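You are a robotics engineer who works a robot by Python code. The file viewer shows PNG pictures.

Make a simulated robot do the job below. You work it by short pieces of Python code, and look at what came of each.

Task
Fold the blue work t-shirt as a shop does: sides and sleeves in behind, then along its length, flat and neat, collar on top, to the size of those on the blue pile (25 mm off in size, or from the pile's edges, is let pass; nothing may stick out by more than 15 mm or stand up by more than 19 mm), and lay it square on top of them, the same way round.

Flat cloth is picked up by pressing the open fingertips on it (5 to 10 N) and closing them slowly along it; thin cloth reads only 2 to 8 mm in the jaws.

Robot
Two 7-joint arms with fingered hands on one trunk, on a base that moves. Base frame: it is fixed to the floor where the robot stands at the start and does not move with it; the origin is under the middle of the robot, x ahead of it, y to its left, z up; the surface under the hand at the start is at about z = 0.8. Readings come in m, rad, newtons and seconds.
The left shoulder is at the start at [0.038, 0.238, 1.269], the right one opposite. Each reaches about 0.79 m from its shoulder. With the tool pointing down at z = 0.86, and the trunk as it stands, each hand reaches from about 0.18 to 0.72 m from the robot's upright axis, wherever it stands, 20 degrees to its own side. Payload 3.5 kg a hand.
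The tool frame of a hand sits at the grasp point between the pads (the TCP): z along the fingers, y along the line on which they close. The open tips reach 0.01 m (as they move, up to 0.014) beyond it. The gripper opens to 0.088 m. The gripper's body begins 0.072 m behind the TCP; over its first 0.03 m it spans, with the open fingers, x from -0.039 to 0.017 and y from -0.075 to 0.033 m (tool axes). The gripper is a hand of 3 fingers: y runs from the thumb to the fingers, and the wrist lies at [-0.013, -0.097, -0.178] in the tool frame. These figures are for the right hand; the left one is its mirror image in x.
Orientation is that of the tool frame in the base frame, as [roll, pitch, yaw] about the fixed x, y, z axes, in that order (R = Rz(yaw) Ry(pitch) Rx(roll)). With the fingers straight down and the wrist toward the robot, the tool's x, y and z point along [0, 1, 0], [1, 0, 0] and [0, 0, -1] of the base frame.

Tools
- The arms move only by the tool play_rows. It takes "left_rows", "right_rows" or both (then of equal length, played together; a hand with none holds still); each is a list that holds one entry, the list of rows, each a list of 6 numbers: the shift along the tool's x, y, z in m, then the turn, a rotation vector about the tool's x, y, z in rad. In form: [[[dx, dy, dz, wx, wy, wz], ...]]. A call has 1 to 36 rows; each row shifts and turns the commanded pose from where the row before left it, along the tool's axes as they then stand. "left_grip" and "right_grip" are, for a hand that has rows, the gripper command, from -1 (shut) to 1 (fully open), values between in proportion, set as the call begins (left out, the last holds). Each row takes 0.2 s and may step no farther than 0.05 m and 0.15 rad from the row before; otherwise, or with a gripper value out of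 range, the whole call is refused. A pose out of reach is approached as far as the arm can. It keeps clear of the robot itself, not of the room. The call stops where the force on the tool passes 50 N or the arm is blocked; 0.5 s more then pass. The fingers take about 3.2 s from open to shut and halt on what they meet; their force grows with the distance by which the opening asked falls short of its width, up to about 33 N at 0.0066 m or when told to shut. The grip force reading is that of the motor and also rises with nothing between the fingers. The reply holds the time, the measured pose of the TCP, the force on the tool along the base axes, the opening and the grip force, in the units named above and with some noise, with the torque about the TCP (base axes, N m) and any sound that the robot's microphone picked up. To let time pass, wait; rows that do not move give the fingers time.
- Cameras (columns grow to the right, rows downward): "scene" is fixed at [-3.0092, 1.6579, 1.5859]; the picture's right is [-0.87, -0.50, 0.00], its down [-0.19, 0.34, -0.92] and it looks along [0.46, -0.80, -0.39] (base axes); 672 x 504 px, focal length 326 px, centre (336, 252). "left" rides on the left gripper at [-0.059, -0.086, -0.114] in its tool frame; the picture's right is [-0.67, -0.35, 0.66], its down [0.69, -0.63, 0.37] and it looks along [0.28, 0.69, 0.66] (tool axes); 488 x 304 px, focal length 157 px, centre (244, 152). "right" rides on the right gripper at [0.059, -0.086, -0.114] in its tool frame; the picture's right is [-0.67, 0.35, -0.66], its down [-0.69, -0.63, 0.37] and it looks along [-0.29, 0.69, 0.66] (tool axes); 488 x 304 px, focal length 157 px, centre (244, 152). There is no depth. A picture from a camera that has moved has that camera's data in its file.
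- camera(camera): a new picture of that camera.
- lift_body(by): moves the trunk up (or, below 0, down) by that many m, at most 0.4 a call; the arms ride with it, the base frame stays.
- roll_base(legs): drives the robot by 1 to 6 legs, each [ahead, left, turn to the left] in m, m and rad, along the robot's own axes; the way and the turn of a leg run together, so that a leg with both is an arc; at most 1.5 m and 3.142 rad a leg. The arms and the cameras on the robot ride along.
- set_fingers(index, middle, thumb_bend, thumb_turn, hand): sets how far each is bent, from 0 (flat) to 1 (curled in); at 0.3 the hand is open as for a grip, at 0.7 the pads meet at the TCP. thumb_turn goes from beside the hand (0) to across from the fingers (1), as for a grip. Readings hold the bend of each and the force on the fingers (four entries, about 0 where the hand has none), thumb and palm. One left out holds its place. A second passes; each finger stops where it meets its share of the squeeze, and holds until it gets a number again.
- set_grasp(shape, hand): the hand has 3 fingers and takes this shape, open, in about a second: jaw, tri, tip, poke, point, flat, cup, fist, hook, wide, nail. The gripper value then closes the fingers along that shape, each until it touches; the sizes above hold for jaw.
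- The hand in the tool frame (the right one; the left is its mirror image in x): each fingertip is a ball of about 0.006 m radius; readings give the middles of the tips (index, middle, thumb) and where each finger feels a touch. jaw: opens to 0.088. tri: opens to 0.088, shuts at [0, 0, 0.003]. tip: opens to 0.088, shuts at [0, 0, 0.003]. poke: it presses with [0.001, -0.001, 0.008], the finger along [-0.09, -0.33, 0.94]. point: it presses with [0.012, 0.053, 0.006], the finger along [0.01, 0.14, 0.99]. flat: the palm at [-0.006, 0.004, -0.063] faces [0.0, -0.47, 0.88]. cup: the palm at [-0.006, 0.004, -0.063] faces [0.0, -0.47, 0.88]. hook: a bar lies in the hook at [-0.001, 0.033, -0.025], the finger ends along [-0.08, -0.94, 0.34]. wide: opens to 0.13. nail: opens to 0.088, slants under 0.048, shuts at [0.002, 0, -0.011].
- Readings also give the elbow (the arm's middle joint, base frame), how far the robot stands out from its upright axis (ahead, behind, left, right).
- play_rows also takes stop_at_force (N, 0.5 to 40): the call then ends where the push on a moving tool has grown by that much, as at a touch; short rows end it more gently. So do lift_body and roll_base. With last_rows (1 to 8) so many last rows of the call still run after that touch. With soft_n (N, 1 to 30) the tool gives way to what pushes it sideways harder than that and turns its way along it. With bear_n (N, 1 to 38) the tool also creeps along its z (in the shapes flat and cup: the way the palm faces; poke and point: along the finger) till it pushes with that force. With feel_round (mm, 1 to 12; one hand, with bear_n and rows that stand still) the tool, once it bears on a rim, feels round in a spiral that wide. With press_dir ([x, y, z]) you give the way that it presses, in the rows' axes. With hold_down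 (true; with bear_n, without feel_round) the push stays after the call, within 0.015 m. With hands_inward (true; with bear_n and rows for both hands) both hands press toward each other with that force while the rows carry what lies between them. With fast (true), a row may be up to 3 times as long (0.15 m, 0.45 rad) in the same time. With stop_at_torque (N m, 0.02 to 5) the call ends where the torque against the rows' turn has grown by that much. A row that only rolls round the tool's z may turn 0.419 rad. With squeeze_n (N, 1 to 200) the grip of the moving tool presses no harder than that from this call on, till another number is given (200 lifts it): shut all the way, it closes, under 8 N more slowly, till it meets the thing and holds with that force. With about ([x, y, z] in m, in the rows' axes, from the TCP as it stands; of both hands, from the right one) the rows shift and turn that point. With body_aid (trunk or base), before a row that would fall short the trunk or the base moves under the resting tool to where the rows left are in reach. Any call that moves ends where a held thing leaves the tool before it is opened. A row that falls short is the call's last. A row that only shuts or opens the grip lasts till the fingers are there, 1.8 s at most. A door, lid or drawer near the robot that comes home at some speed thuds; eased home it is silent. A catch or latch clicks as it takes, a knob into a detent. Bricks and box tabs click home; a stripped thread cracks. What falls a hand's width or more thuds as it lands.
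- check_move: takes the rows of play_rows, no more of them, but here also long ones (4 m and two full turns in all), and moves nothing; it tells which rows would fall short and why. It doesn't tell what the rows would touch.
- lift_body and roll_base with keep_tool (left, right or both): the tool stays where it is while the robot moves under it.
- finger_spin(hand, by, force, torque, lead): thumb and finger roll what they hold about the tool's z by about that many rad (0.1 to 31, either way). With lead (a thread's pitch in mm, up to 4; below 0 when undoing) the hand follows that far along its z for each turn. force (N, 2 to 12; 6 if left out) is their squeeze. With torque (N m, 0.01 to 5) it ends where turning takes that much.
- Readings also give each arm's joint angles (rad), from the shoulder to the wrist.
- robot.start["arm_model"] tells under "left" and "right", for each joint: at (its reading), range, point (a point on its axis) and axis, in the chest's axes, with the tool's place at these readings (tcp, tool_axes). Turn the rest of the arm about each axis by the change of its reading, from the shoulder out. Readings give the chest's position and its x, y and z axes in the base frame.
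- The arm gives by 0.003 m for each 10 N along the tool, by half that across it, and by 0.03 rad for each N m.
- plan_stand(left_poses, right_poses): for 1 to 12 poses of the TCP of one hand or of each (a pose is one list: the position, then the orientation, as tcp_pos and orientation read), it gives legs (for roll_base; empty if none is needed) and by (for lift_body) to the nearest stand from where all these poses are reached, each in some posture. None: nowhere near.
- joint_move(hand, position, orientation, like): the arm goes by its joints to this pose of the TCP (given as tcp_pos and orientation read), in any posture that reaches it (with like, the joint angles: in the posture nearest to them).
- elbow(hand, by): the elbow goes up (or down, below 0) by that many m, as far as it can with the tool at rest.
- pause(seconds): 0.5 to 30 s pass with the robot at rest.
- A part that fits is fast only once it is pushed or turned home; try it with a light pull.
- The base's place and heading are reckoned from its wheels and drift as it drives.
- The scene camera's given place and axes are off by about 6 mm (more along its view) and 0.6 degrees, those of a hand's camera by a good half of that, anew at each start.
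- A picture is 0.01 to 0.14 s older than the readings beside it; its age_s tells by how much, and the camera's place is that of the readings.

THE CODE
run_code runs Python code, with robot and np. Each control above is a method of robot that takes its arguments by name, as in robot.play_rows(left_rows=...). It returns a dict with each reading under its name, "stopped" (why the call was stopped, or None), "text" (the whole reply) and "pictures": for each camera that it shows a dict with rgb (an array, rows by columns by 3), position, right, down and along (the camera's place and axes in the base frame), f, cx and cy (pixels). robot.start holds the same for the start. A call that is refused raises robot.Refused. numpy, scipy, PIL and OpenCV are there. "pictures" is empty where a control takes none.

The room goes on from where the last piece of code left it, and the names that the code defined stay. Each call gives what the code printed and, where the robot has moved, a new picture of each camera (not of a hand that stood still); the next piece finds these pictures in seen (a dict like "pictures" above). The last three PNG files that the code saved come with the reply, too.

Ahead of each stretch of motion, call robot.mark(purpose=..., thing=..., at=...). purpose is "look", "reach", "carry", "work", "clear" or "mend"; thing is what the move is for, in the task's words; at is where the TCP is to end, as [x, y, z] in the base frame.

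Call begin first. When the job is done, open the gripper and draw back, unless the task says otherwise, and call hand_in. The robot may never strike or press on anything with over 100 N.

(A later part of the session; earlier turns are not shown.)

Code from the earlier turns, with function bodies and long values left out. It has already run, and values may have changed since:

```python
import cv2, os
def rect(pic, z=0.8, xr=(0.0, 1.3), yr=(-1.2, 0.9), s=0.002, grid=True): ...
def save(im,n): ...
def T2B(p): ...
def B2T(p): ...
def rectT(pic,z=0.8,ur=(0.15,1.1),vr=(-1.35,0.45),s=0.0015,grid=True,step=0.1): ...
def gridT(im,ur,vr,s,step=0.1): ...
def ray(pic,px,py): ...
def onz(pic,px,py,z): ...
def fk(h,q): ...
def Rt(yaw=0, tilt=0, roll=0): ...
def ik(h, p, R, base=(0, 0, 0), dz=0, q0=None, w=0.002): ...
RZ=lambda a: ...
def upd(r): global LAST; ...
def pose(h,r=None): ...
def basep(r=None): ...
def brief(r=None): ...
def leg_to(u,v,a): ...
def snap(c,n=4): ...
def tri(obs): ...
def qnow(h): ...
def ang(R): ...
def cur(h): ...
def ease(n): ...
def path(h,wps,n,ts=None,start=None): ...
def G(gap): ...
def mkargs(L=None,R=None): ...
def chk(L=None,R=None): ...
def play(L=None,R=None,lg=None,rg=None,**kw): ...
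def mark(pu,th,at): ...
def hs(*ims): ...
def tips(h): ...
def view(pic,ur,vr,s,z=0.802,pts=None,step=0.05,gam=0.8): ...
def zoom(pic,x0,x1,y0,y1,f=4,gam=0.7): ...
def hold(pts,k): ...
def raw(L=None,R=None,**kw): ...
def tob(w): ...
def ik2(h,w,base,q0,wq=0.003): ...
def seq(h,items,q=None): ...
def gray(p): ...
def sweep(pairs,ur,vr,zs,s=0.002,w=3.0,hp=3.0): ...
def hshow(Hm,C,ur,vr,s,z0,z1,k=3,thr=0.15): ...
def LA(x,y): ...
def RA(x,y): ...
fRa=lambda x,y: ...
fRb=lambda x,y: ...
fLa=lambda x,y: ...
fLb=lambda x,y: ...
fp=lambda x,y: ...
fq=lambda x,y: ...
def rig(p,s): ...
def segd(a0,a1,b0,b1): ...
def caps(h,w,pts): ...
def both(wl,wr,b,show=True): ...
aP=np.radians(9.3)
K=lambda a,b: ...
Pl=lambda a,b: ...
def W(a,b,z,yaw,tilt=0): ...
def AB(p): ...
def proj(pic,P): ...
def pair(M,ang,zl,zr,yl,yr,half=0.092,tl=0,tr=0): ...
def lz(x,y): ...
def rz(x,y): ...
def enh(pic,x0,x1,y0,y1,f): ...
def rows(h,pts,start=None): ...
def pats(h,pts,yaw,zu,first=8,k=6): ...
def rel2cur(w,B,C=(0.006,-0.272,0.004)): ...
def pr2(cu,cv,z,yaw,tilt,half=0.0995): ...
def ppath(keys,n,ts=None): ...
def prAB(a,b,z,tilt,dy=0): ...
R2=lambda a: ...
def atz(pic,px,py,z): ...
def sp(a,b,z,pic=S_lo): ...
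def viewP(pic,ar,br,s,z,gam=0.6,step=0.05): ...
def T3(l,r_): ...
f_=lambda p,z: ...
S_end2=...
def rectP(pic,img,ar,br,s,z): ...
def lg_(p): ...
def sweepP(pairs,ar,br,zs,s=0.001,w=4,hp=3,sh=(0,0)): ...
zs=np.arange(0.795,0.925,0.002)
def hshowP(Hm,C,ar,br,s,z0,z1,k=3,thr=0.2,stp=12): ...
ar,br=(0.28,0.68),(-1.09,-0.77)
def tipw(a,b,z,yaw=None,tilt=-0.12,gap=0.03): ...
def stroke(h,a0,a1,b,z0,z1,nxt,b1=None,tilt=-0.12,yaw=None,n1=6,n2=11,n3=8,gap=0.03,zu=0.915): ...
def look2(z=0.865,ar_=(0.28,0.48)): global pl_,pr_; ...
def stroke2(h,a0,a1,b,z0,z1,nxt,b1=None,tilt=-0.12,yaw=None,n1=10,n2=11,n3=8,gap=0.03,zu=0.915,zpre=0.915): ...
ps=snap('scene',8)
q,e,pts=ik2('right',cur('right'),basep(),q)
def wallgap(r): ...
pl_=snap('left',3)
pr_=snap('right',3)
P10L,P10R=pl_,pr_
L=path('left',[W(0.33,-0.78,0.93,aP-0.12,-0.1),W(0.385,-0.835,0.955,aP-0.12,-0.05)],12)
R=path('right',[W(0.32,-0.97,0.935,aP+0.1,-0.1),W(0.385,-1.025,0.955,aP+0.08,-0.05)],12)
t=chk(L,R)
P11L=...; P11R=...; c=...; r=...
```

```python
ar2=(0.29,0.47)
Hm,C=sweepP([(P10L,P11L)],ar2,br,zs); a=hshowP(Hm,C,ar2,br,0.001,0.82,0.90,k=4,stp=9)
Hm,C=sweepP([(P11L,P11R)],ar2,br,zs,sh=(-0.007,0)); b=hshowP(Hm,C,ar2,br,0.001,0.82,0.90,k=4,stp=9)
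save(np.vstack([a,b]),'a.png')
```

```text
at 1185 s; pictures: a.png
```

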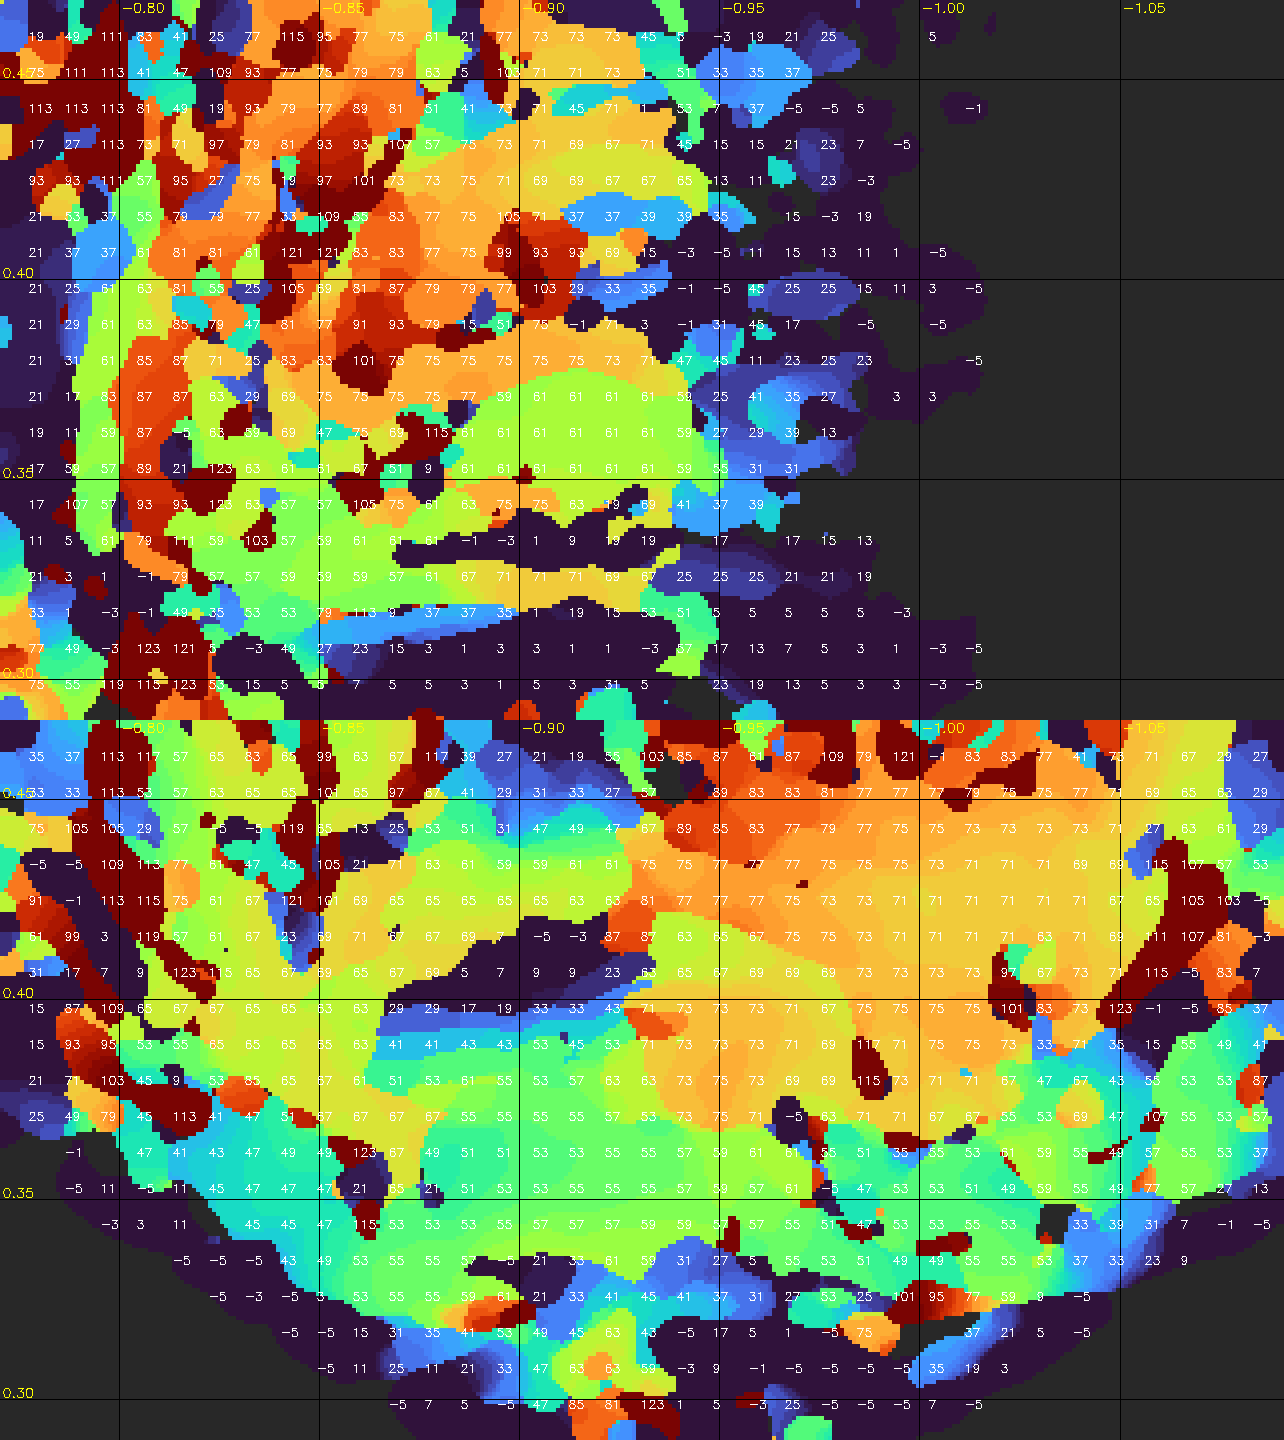

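```python
wl=W(0.386,-0.840,0.871,aP-0.15,-0.08); wr=W(0.375,-1.022,0.870,aP+0.08,-0.08)
both(wl,wr,basep())
L=path('left',[wl],9); R=path('right',[wr],9); t=chk(L,R)
if 'short' not in t:
    r=play(L,R,lg=0.03,rg=0.03)
    Z6=[[0,0,0,0,0,0]]*7
    r=raw(Z6,Z6,left_grip=-1,right_grip=-1,squeeze_n=14); wallgap(r)
    pl_=snap('left',3); pr_=snap('right',3)
    save(zoom(pr_,60,338,40,260,4,0.6),'b.png'); save(zoom(pl_,150,428,40,260,4,0.6),'a.png')
```

```text
[ 0.52 -0.77  0.87  0.01 -0.08  0.  ] [ 0.54 -0.95  0.87  0.24 -0.08  0.  ] [ 0.00096545 -0.61729109 -0.00428316] err 0 0 clear 33 elbow q 1.01 1.65
left_rows max step 0.013 0.006
right_rows max step 0.013 0.004
every row is in reach
left fingertips at the last pose, as now bent (base frame): [[0.781, -0.529, 0.866], [0.775, -0.516, 0.866], [0.73, -0.544, 0.87]]
right fingertips at the last pose, as now bent (base frame): [[0.854, -0.679, 0.865], [0.862, -0.69, 0.865], [0.813, -0.713, 0.87]]
t 1187.5 stopped None base [ 0.001 -0.617 -0.004] chest z 1.1848
left [ 0.5172 -0.7666  0.8712] roll,tilt,yaw [-0.003 -0.079  0.011] F [ 0.7 -0.5  0.1] gap 0.0284 gf 0.2 ff [0.0, 0.0, 0.0, 0.0, 0.0, 0.0] elb [ 0.326 -0.486  1.087] q [1.361, -0.024, -1.204, 1.04, 1.094, -1.644, 1.868]
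right [ 0.5349 -0.9479  0.8702] roll,tilt,yaw [ 0.005 -0.081  0.242] F [ 1.3 -0.5  3. ] gap 0.0307 gf 0.1 ff [0.0, 0.0, 0.0, 0.1, 0.0, 0.0] elb [ 0.186 -1.068  1.01 ] q [0.51, 0.855, -0.267, 1.66, 1.278, -1.468, 0.588]
t 1190.9 stopped None base [ 0.001 -0.617 -0.004] chest z 1.1847
left [ 0.5172 -0.7665  0.8714] roll,tilt,yaw [-0.003 -0.079  0.013] F [ 1.5 -0.1  0.5] gap 0.0 gf 13.7 ff [0.1, 0.1, 0.1, 0.0, 0.0, 0.0] elb [ 0.327 -0.486  1.087] q [1.361, -0.024, -1.203, 1.04, 1.094, -1.644, 1.869]
right [ 0.5348 -0.9479  0.8702] roll,tilt,yaw [ 0.005 -0.081  0.242] F [ 1.3 -0.6  2.9] gap 0.0 gf 14.0 ff [0.0, 0.1, 0.0, 0.0, 0.0, 0.0] elb [ 0.186 -1.068  1.01 ] q [0.51, 0.855, -0.267, 1.66, 1.278, -1.47, 0.588]
wall gap 0.105 []
at 1195 s; pictures: scene, right, left, b.png, a.png
```

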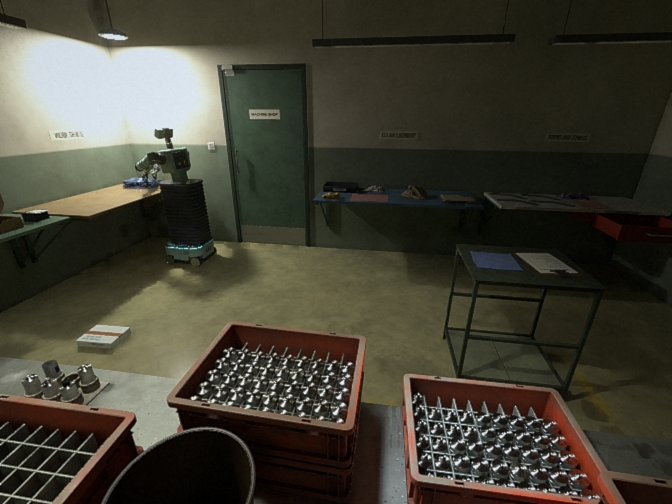

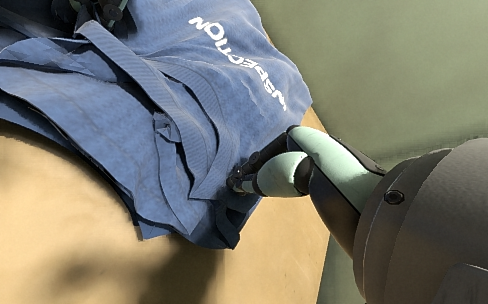

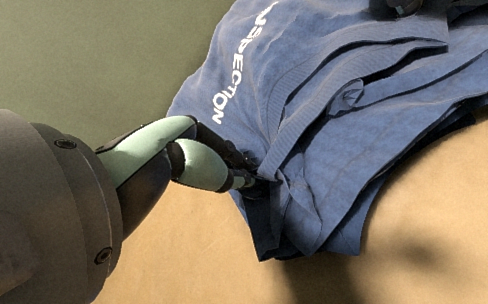

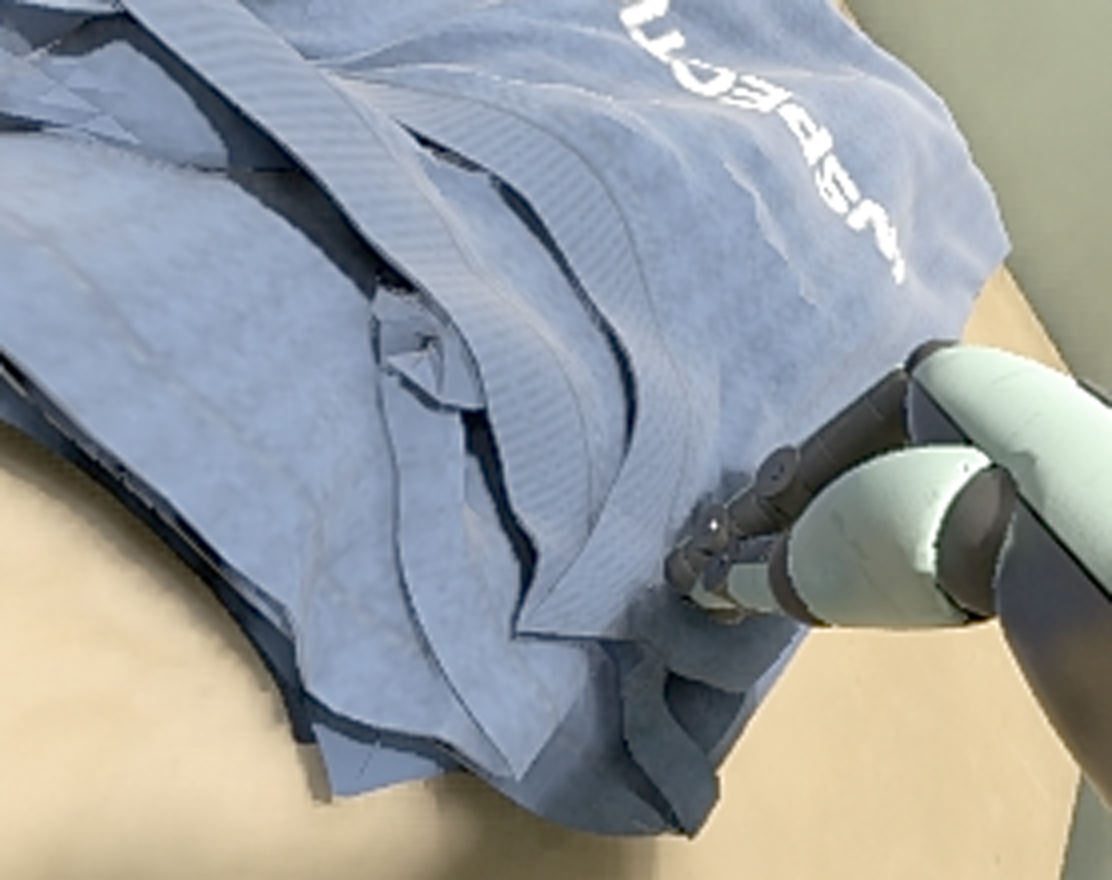

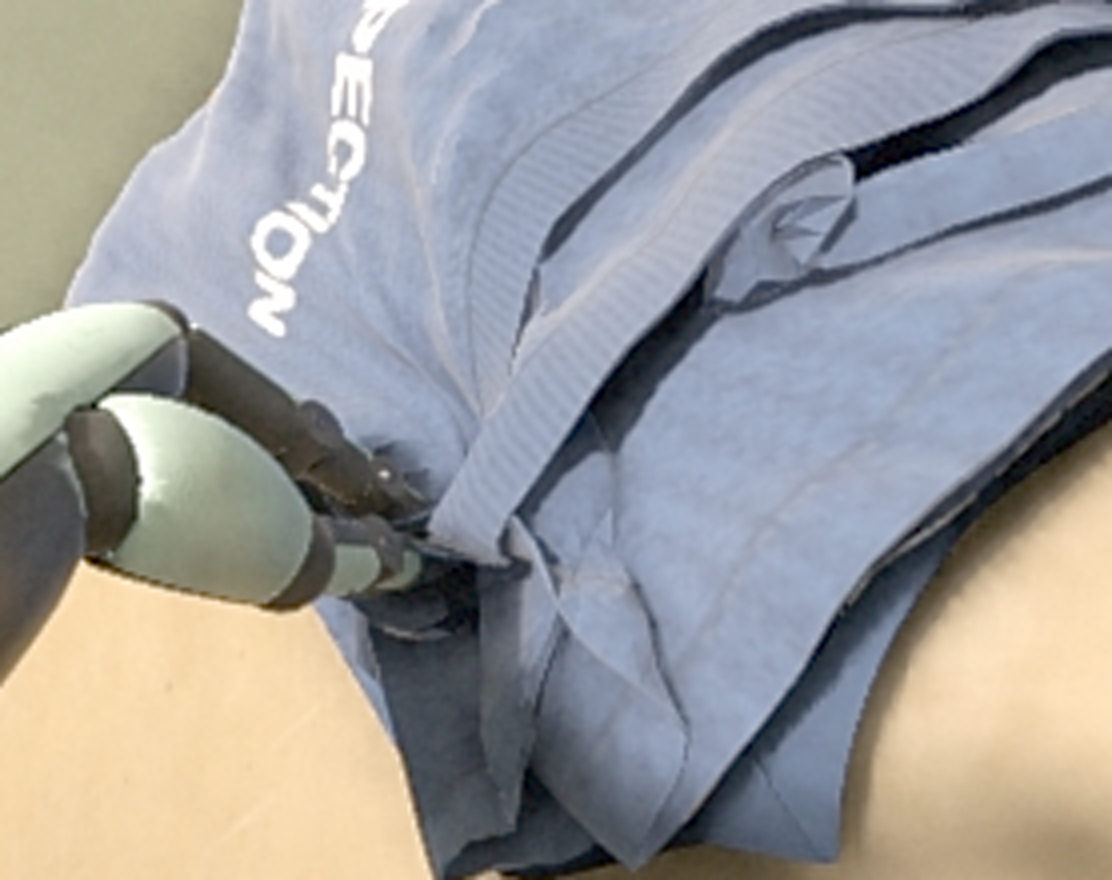

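```python
look2(0.872); a0=cv2.cvtColor(cv2.imread('a.png'),cv2.COLOR_BGR2RGB) if False else None
P12L,P12R=pl_,pr_
c=Pl(0.34,-0.93); mark('work','the shoulders of the folded blue t-shirt',[c[0],c[1],0.873])
L=path('left',[W(0.375,-0.838,0.878,aP-0.15,-0.08),W(0.352,-0.836,0.878,aP-0.15,-0.08)],10)
R=path('right',[W(0.347,-1.027,0.867,aP+0.08,-0.08)],10); t=chk(L,R)
if 'short' not in t:
    r=play(L,R); wallgap(r)
    pl_=snap('left',3); pr_=snap('right',3)
    f_=lambda p:viewP(p,(0.28,0.48),(-1.1,-0.76),0.0005,0.872,0.6,0.02)
    save(np.vstack([hs(f_(P12L),f_(P12R)),hs(f_(pl_),f_(pr_))]),'a.png')
    save(zoom(pr_,60,338,0,260,4,0.6),'b.png'); save(zoom(pl_,150,428,0,260,4,0.6),'c.png')
```

```text
left_rows max step 0.005 0.001
right_rows max step 0.004 0.001
every row is in reach
left fingertips at the last pose, as now bent (base frame): [[0.729, -0.552, 0.873], [0.718, -0.539, 0.876], [0.719, -0.549, 0.875]]
right fingertips at the last pose, as now bent (base frame): [[0.81, -0.711, 0.865], [0.819, -0.722, 0.864], [0.815, -0.716, 0.865]]
t 1204.5 stopped None base [ 0.001 -0.617 -0.004] chest z 1.1847
left [ 0.4829 -0.768   0.8773] roll,tilt,yaw [-0.003 -0.079  0.013] F [ 3.5  1.4 -0.6] gap 0.0 gf 13.3 ff [0.0, 0.0, 0.1, 0.0, 0.1, 0.1] elb [ 0.327 -0.475  1.077] q [1.323, 0.003, -1.204, 1.216, 1.124, -1.796, 2.012]
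right [ 0.5089 -0.957   0.8669] roll,tilt,yaw [-0.002 -0.081  0.243] F [ 2.1 -0.1  0.1] gap 0.0 gf 13.7 ff [0.1, 0.0, 0.0, 0.0, 0.0, 0.0] elb [ 0.161 -1.081  1.01 ] q [0.421, 0.901, -0.239, 1.756, 1.279, -1.457, 0.607]
wall gap 0.095 []
at 1208 s; pictures: scene, right, left, a.png, b.png, c.png
```

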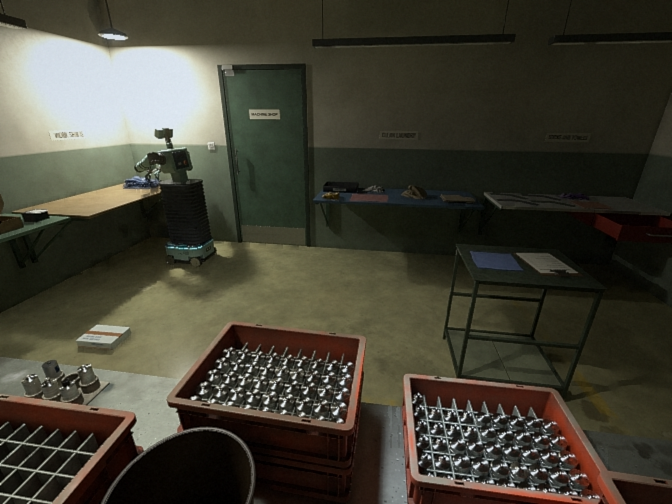

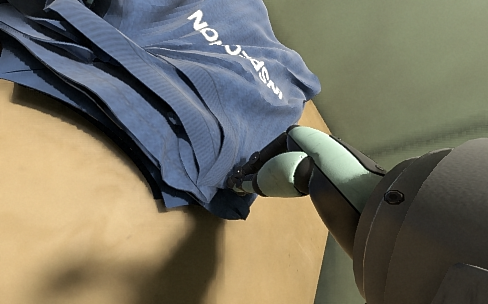

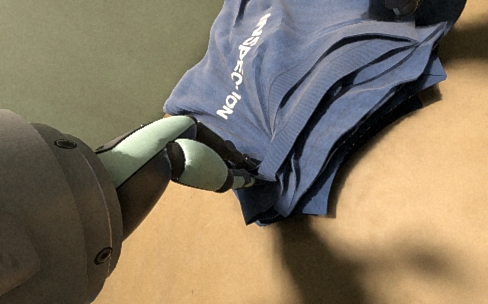

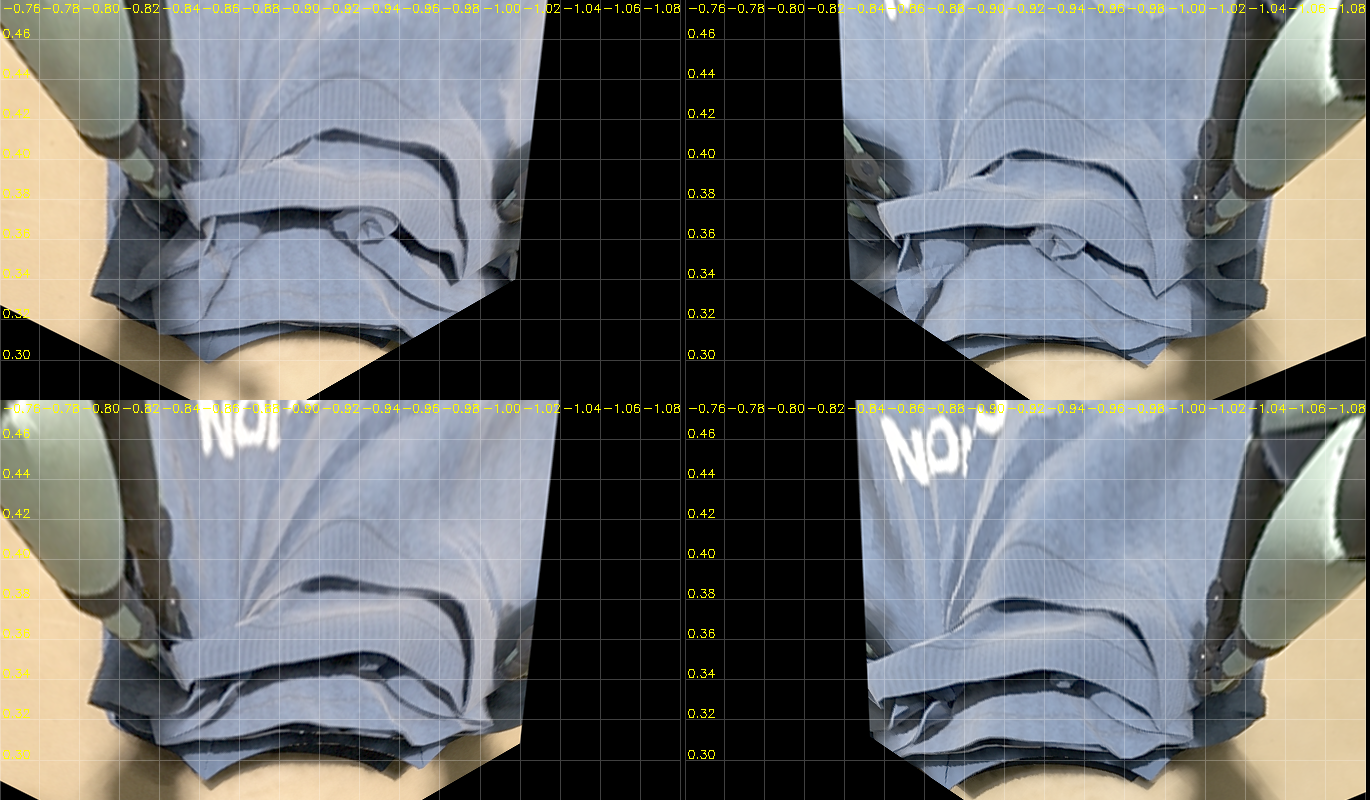

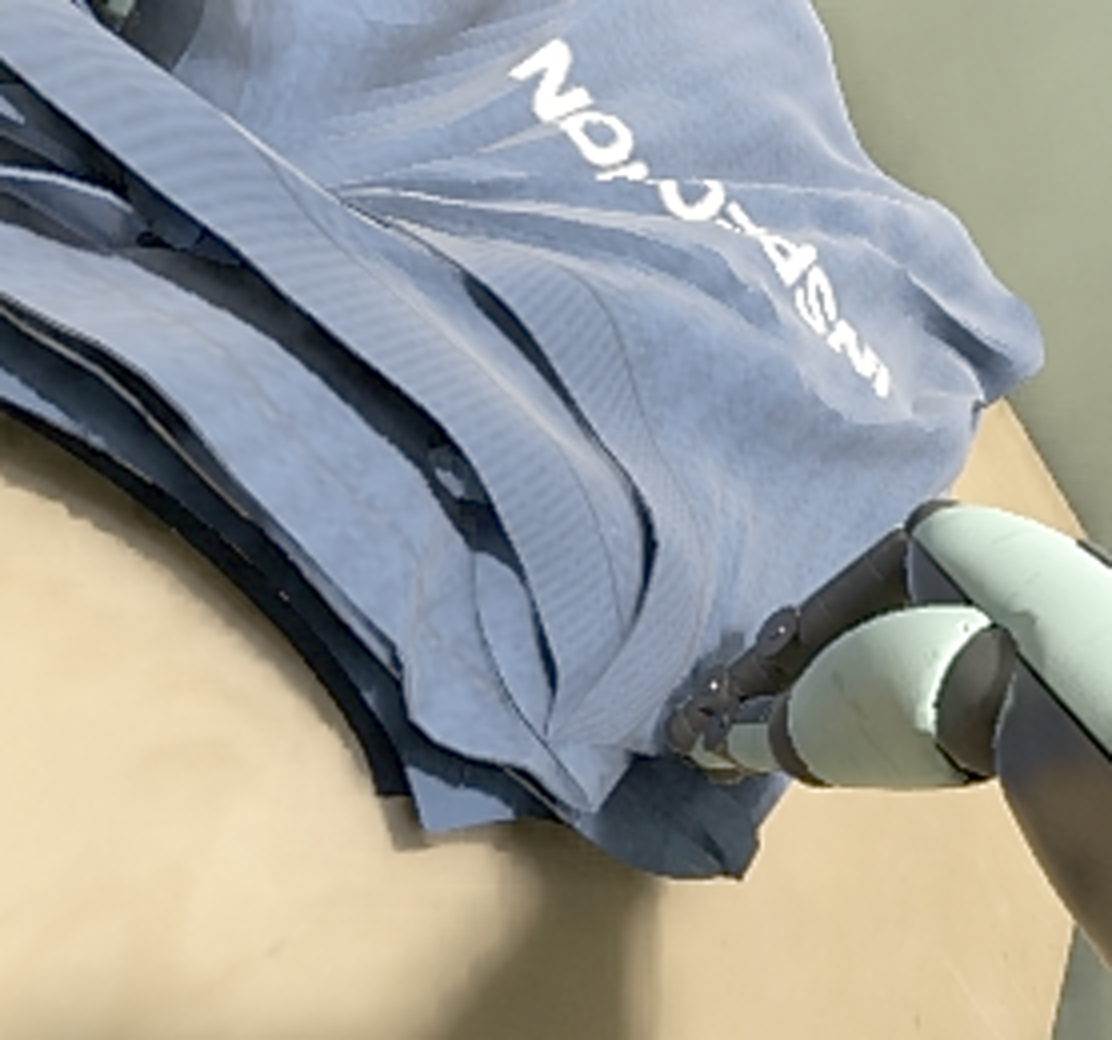

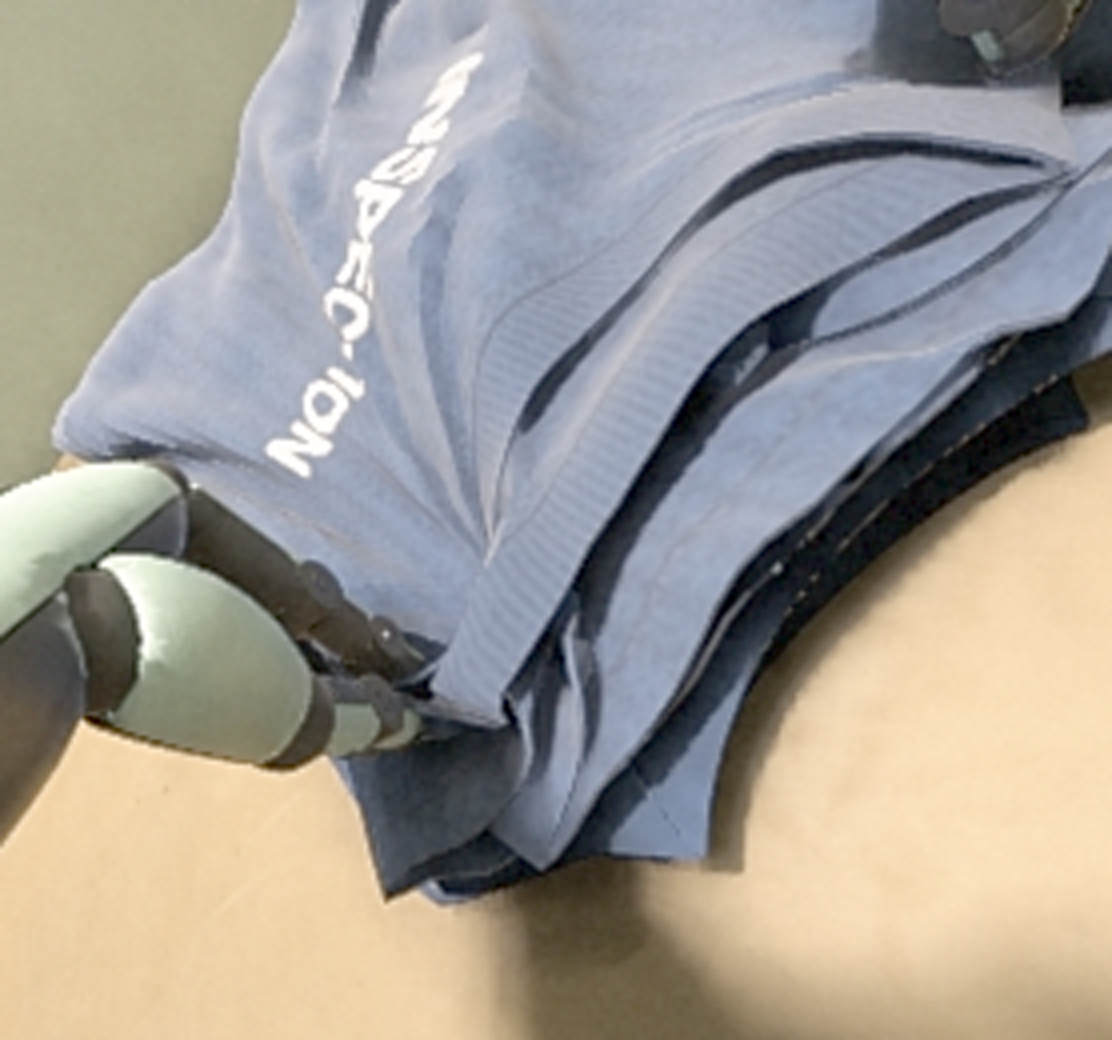

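```python
ps=snap('scene',12); save(np.vstack([zoom(S_end2,110,170,170,192,16,0.8),zoom(ps,110,170,170,192,16,0.8)]),'a.png')
save(hs(viewP(pl_,(0.25,0.72),(-1.12,-0.74),0.0006,0.878,0.6),viewP(pr_,(0.25,0.72),(-1.12,-0.74),0.0006,0.878,0.6)),'b.png')
```

```text
at 1218 s; pictures: a.png, b.png
```

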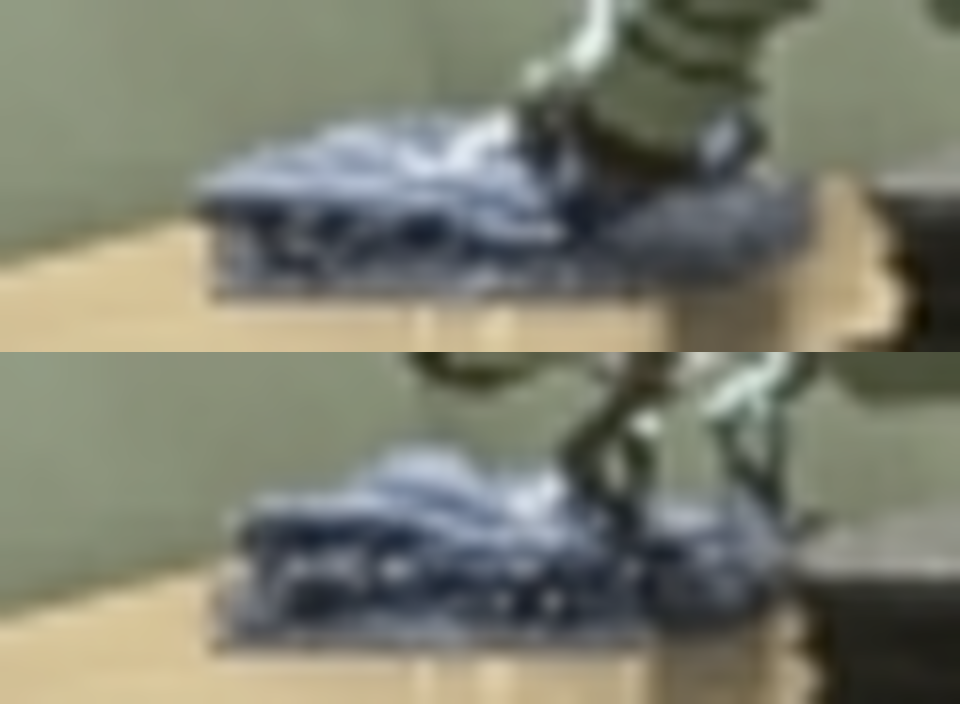

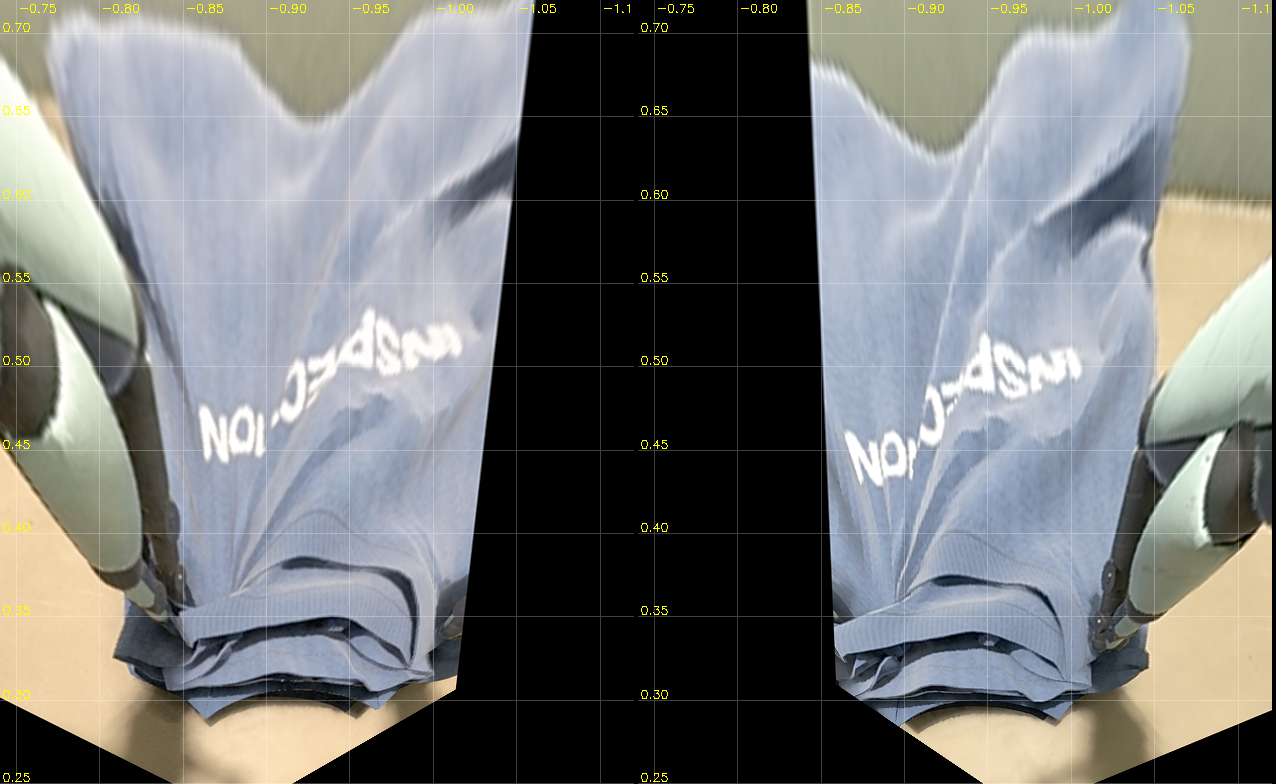

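```python
c=Pl(0.36,-0.836); mark('clear','the left shoulder of the folded blue t-shirt',[c[0],c[1],0.874])
L=path('left',[W(0.360,-0.834,0.873,aP-0.15,-0.08)],8); t=chk(L,None)
if 'short' not in t:
    r=play(L,None,lg=0.026); wallgap(r)
    pl_=snap('left',3); pr_=snap('right',3); ps=snap('scene',10)
    save(zoom(ps,110,170,170,192,16,0.8),'a.png')
    save(hs(viewP(pl_,(0.25,0.72),(-1.12,-0.74),0.0006,0.878,0.6),viewP(pr_,(0.25,0.72),(-1.12,-0.74),0.0006,0.878,0.6)),'b.png')
    save(zoom(pl_,150,428,0,260,4,0.6),'c.png')
```

```text
left_rows max step 0.001 0.001
every row is in reach
left fingertips at the last pose, as now bent (base frame): [[0.734, -0.547, 0.869], [0.724, -0.534, 0.871], [0.725, -0.542, 0.871]]
t 1221.8 stopped None base [ 0.001 -0.617 -0.004] chest z 1.1847
left [ 0.4892 -0.7651  0.8732] roll,tilt,yaw [ 0.007 -0.082  0.012] F [-0.   1.9 -0.3] gap 0.0261 gf 0.0 ff [0.1, 0.1, 0.0, 0.0, 0.0, 0.0] elb [ 0.327 -0.476  1.078] q [1.325, 0.0, -1.206, 1.182, 1.117, -1.772, 1.979]
right [ 0.509  -0.9569  0.8669] roll,tilt,yaw [-0.002 -0.082  0.243] F [ 2.1 -0.1  0.3] gap 0.0 gf 14.1 ff [0.1, 0.0, 0.1, 0.0, 0.0, 0.0] elb [ 0.161 -1.081  1.01 ] q [0.421, 0.899, -0.239, 1.756, 1.279, -1.457, 0.607]
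wall gap 0.095 []
at 1222 s; pictures: scene, left, a.png, b.png, c.png
```

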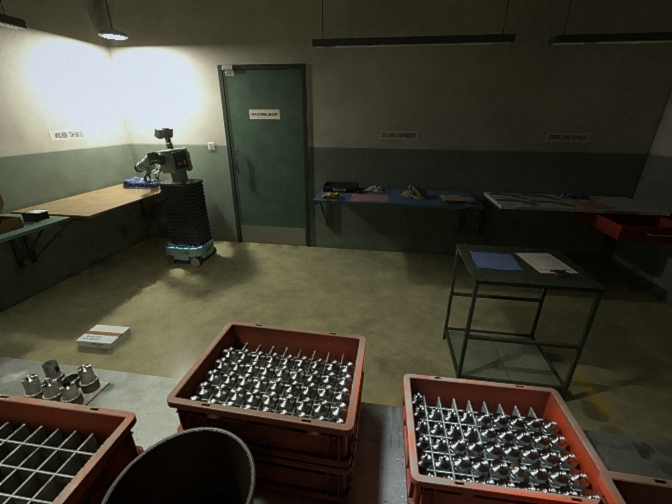

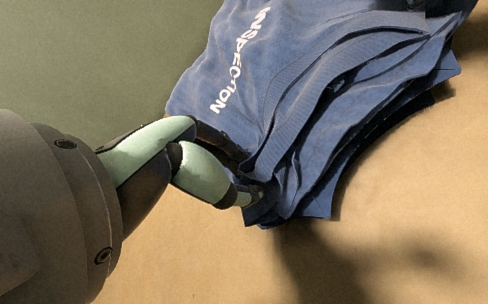

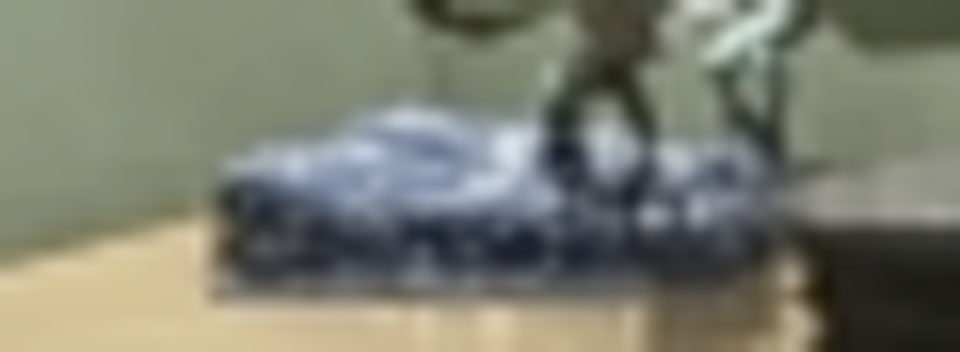

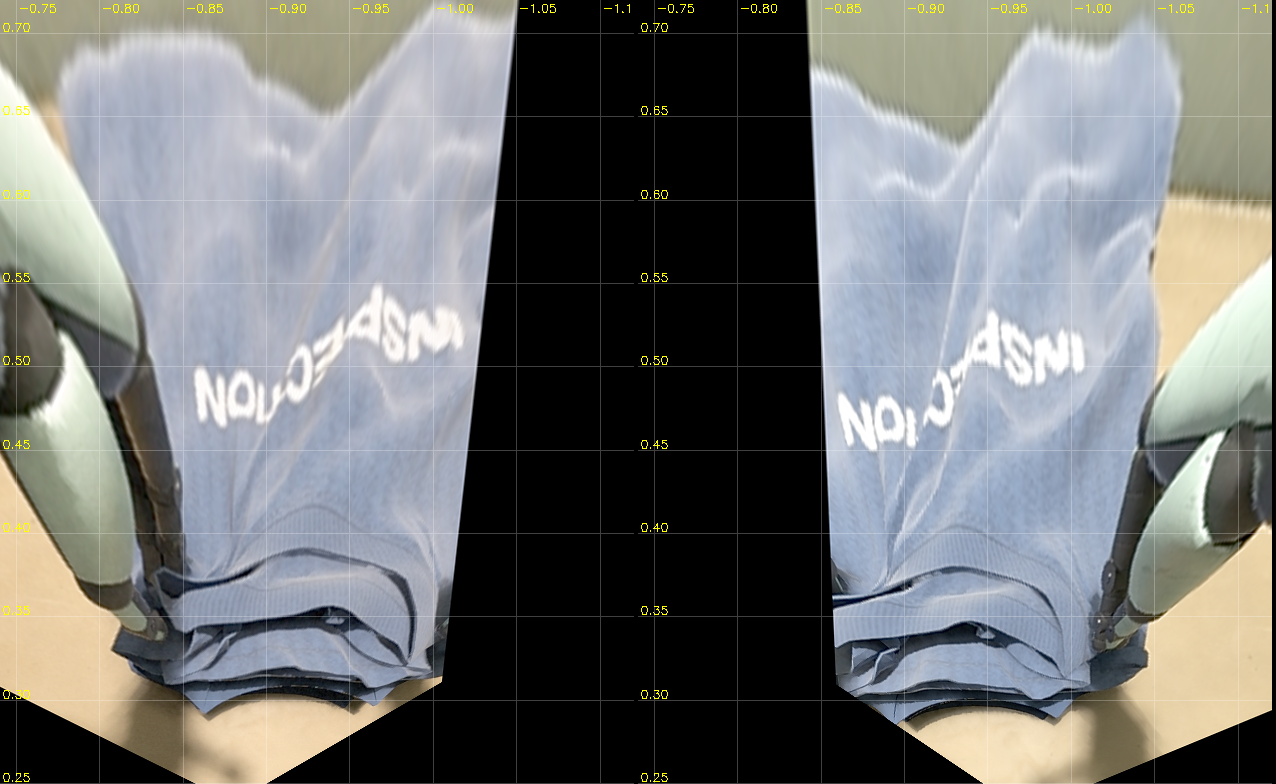

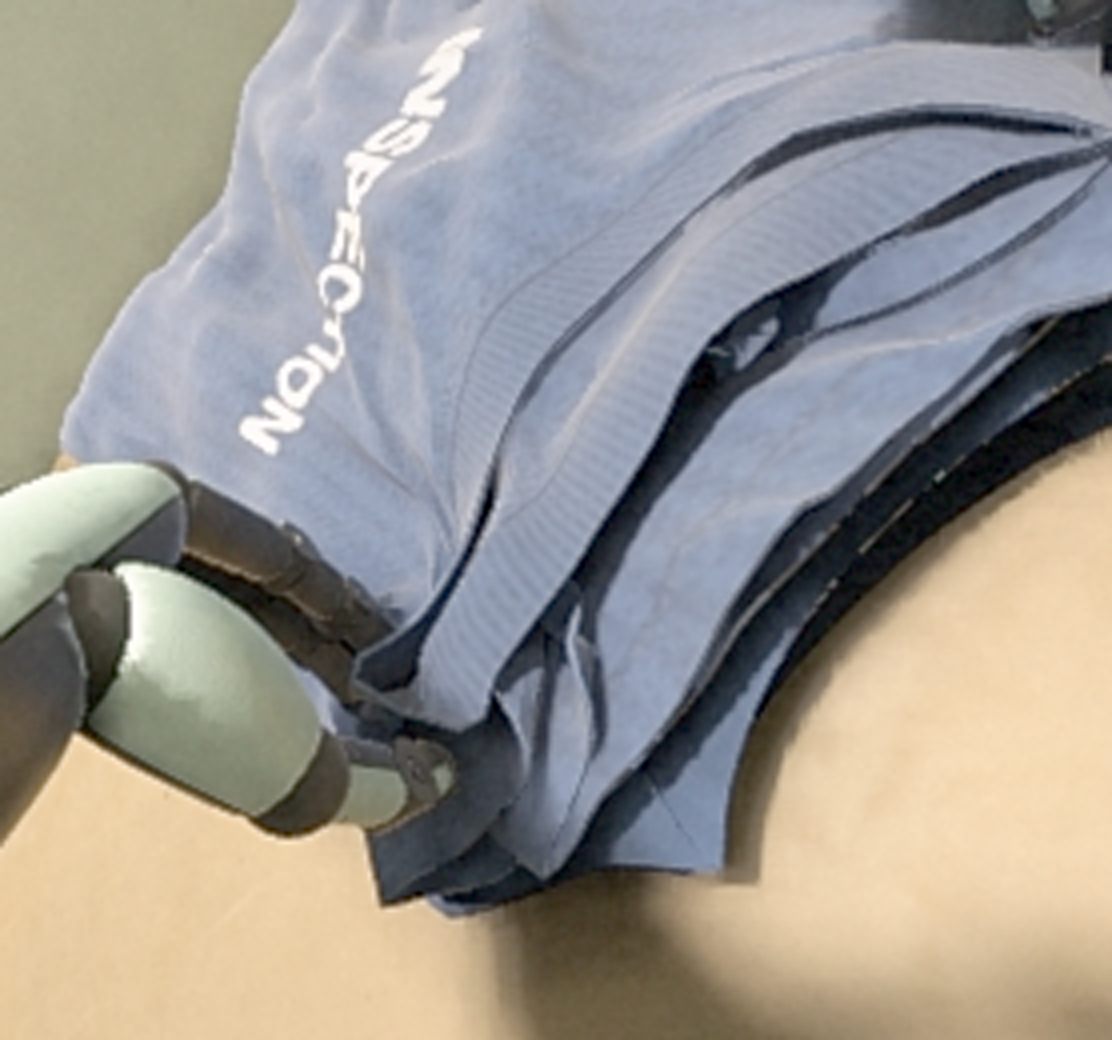

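```python
c=Pl(0.31,-0.84); mark('work','the left collar point of the folded blue t-shirt',[c[0],c[1],0.873])
yl=aP-0.15; yr=aP+0.08
LA=path('left',[W(0.305,-0.842,0.871,yl,-0.08)],10)
LB=path('left',[W(0.30,-0.842,0.91,yl,-0.08),W(0.35,-0.835,0.965,yl,-0.08),W(0.43,-0.83,0.985,yl,-0.08)],14,start=LA[-1])
RA=np.array([cur('right')]*10)
RB=path('right',[W(0.347,-1.027,0.91,yr,-0.08),W(0.38,-1.027,0.965,yr,-0.08),W(0.43,-1.027,0.985,yr,-0.08)],14)
L=np.vstack([LA,LB]); R=np.vstack([RA,RB]); t=chk(L,R)
def full(z=0.875,name='a.png'):
    global pl_,pr_
    pl_=snap('left',3); pr_=snap('right',3)
    save(hs(viewP(pl_,(0.27,0.69),(-1.11,-0.75),0.00052,z,0.7),viewP(pr_,(0.27,0.69),(-1.11,-0.75),0.00052,z,0.7)),name)
if 'short' not in t:
    r=play(L,R); wallgap(r); full(); P13L,P13R=pl_,pr_
    save(zoom(pr_,0,308,0,280,4,0.6),'b.png'); save(zoom(pl_,180,488,0,280,4,0.6),'c.png')
```

```text
left_rows max step 0.022 0.001
right_rows max step 0.017 0.001
every row is in reach
left fingertips at the last pose, as now bent (base frame): [[0.807, -0.5, 0.981], [0.801, -0.486, 0.98], [0.769, -0.51, 0.985]]
right fingertips at the last pose, as now bent (base frame): [[0.881, -0.67, 0.983], [0.89, -0.681, 0.982], [0.886, -0.676, 0.983]]
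t 1227.0 stopped None base [ 0.001 -0.617 -0.004] chest z 1.1842
left [ 0.5595 -0.7485  0.9849] roll,tilt,yaw [-0.002 -0.082  0.011] F [-1.1  1.8  0.8] gap 0.0261 gf 0.1 ff [0.0, 0.0, 0.1, 0.1, 0.1, 0.0] elb [ 0.348 -0.477  1.147] q [1.543, 0.066, -1.045, 1.038, 1.3, -1.799, 1.778]
right [ 0.5899 -0.9435  0.9854] roll,tilt,yaw [-0.002 -0.082  0.243] F [-0.3 -0.7  1.4] gap 0.0 gf 3.1 ff [0.0, 0.0, 0.0, 0.1, 0.1, 0.0] elb [ 0.254 -1.059  1.074] q [0.845, 0.909, -0.311, 1.515, 1.497, -1.7, 0.681]
wall gap 0.115 []
at 1227 s; pictures: scene, right, left, a.png, b.png, c.png
```

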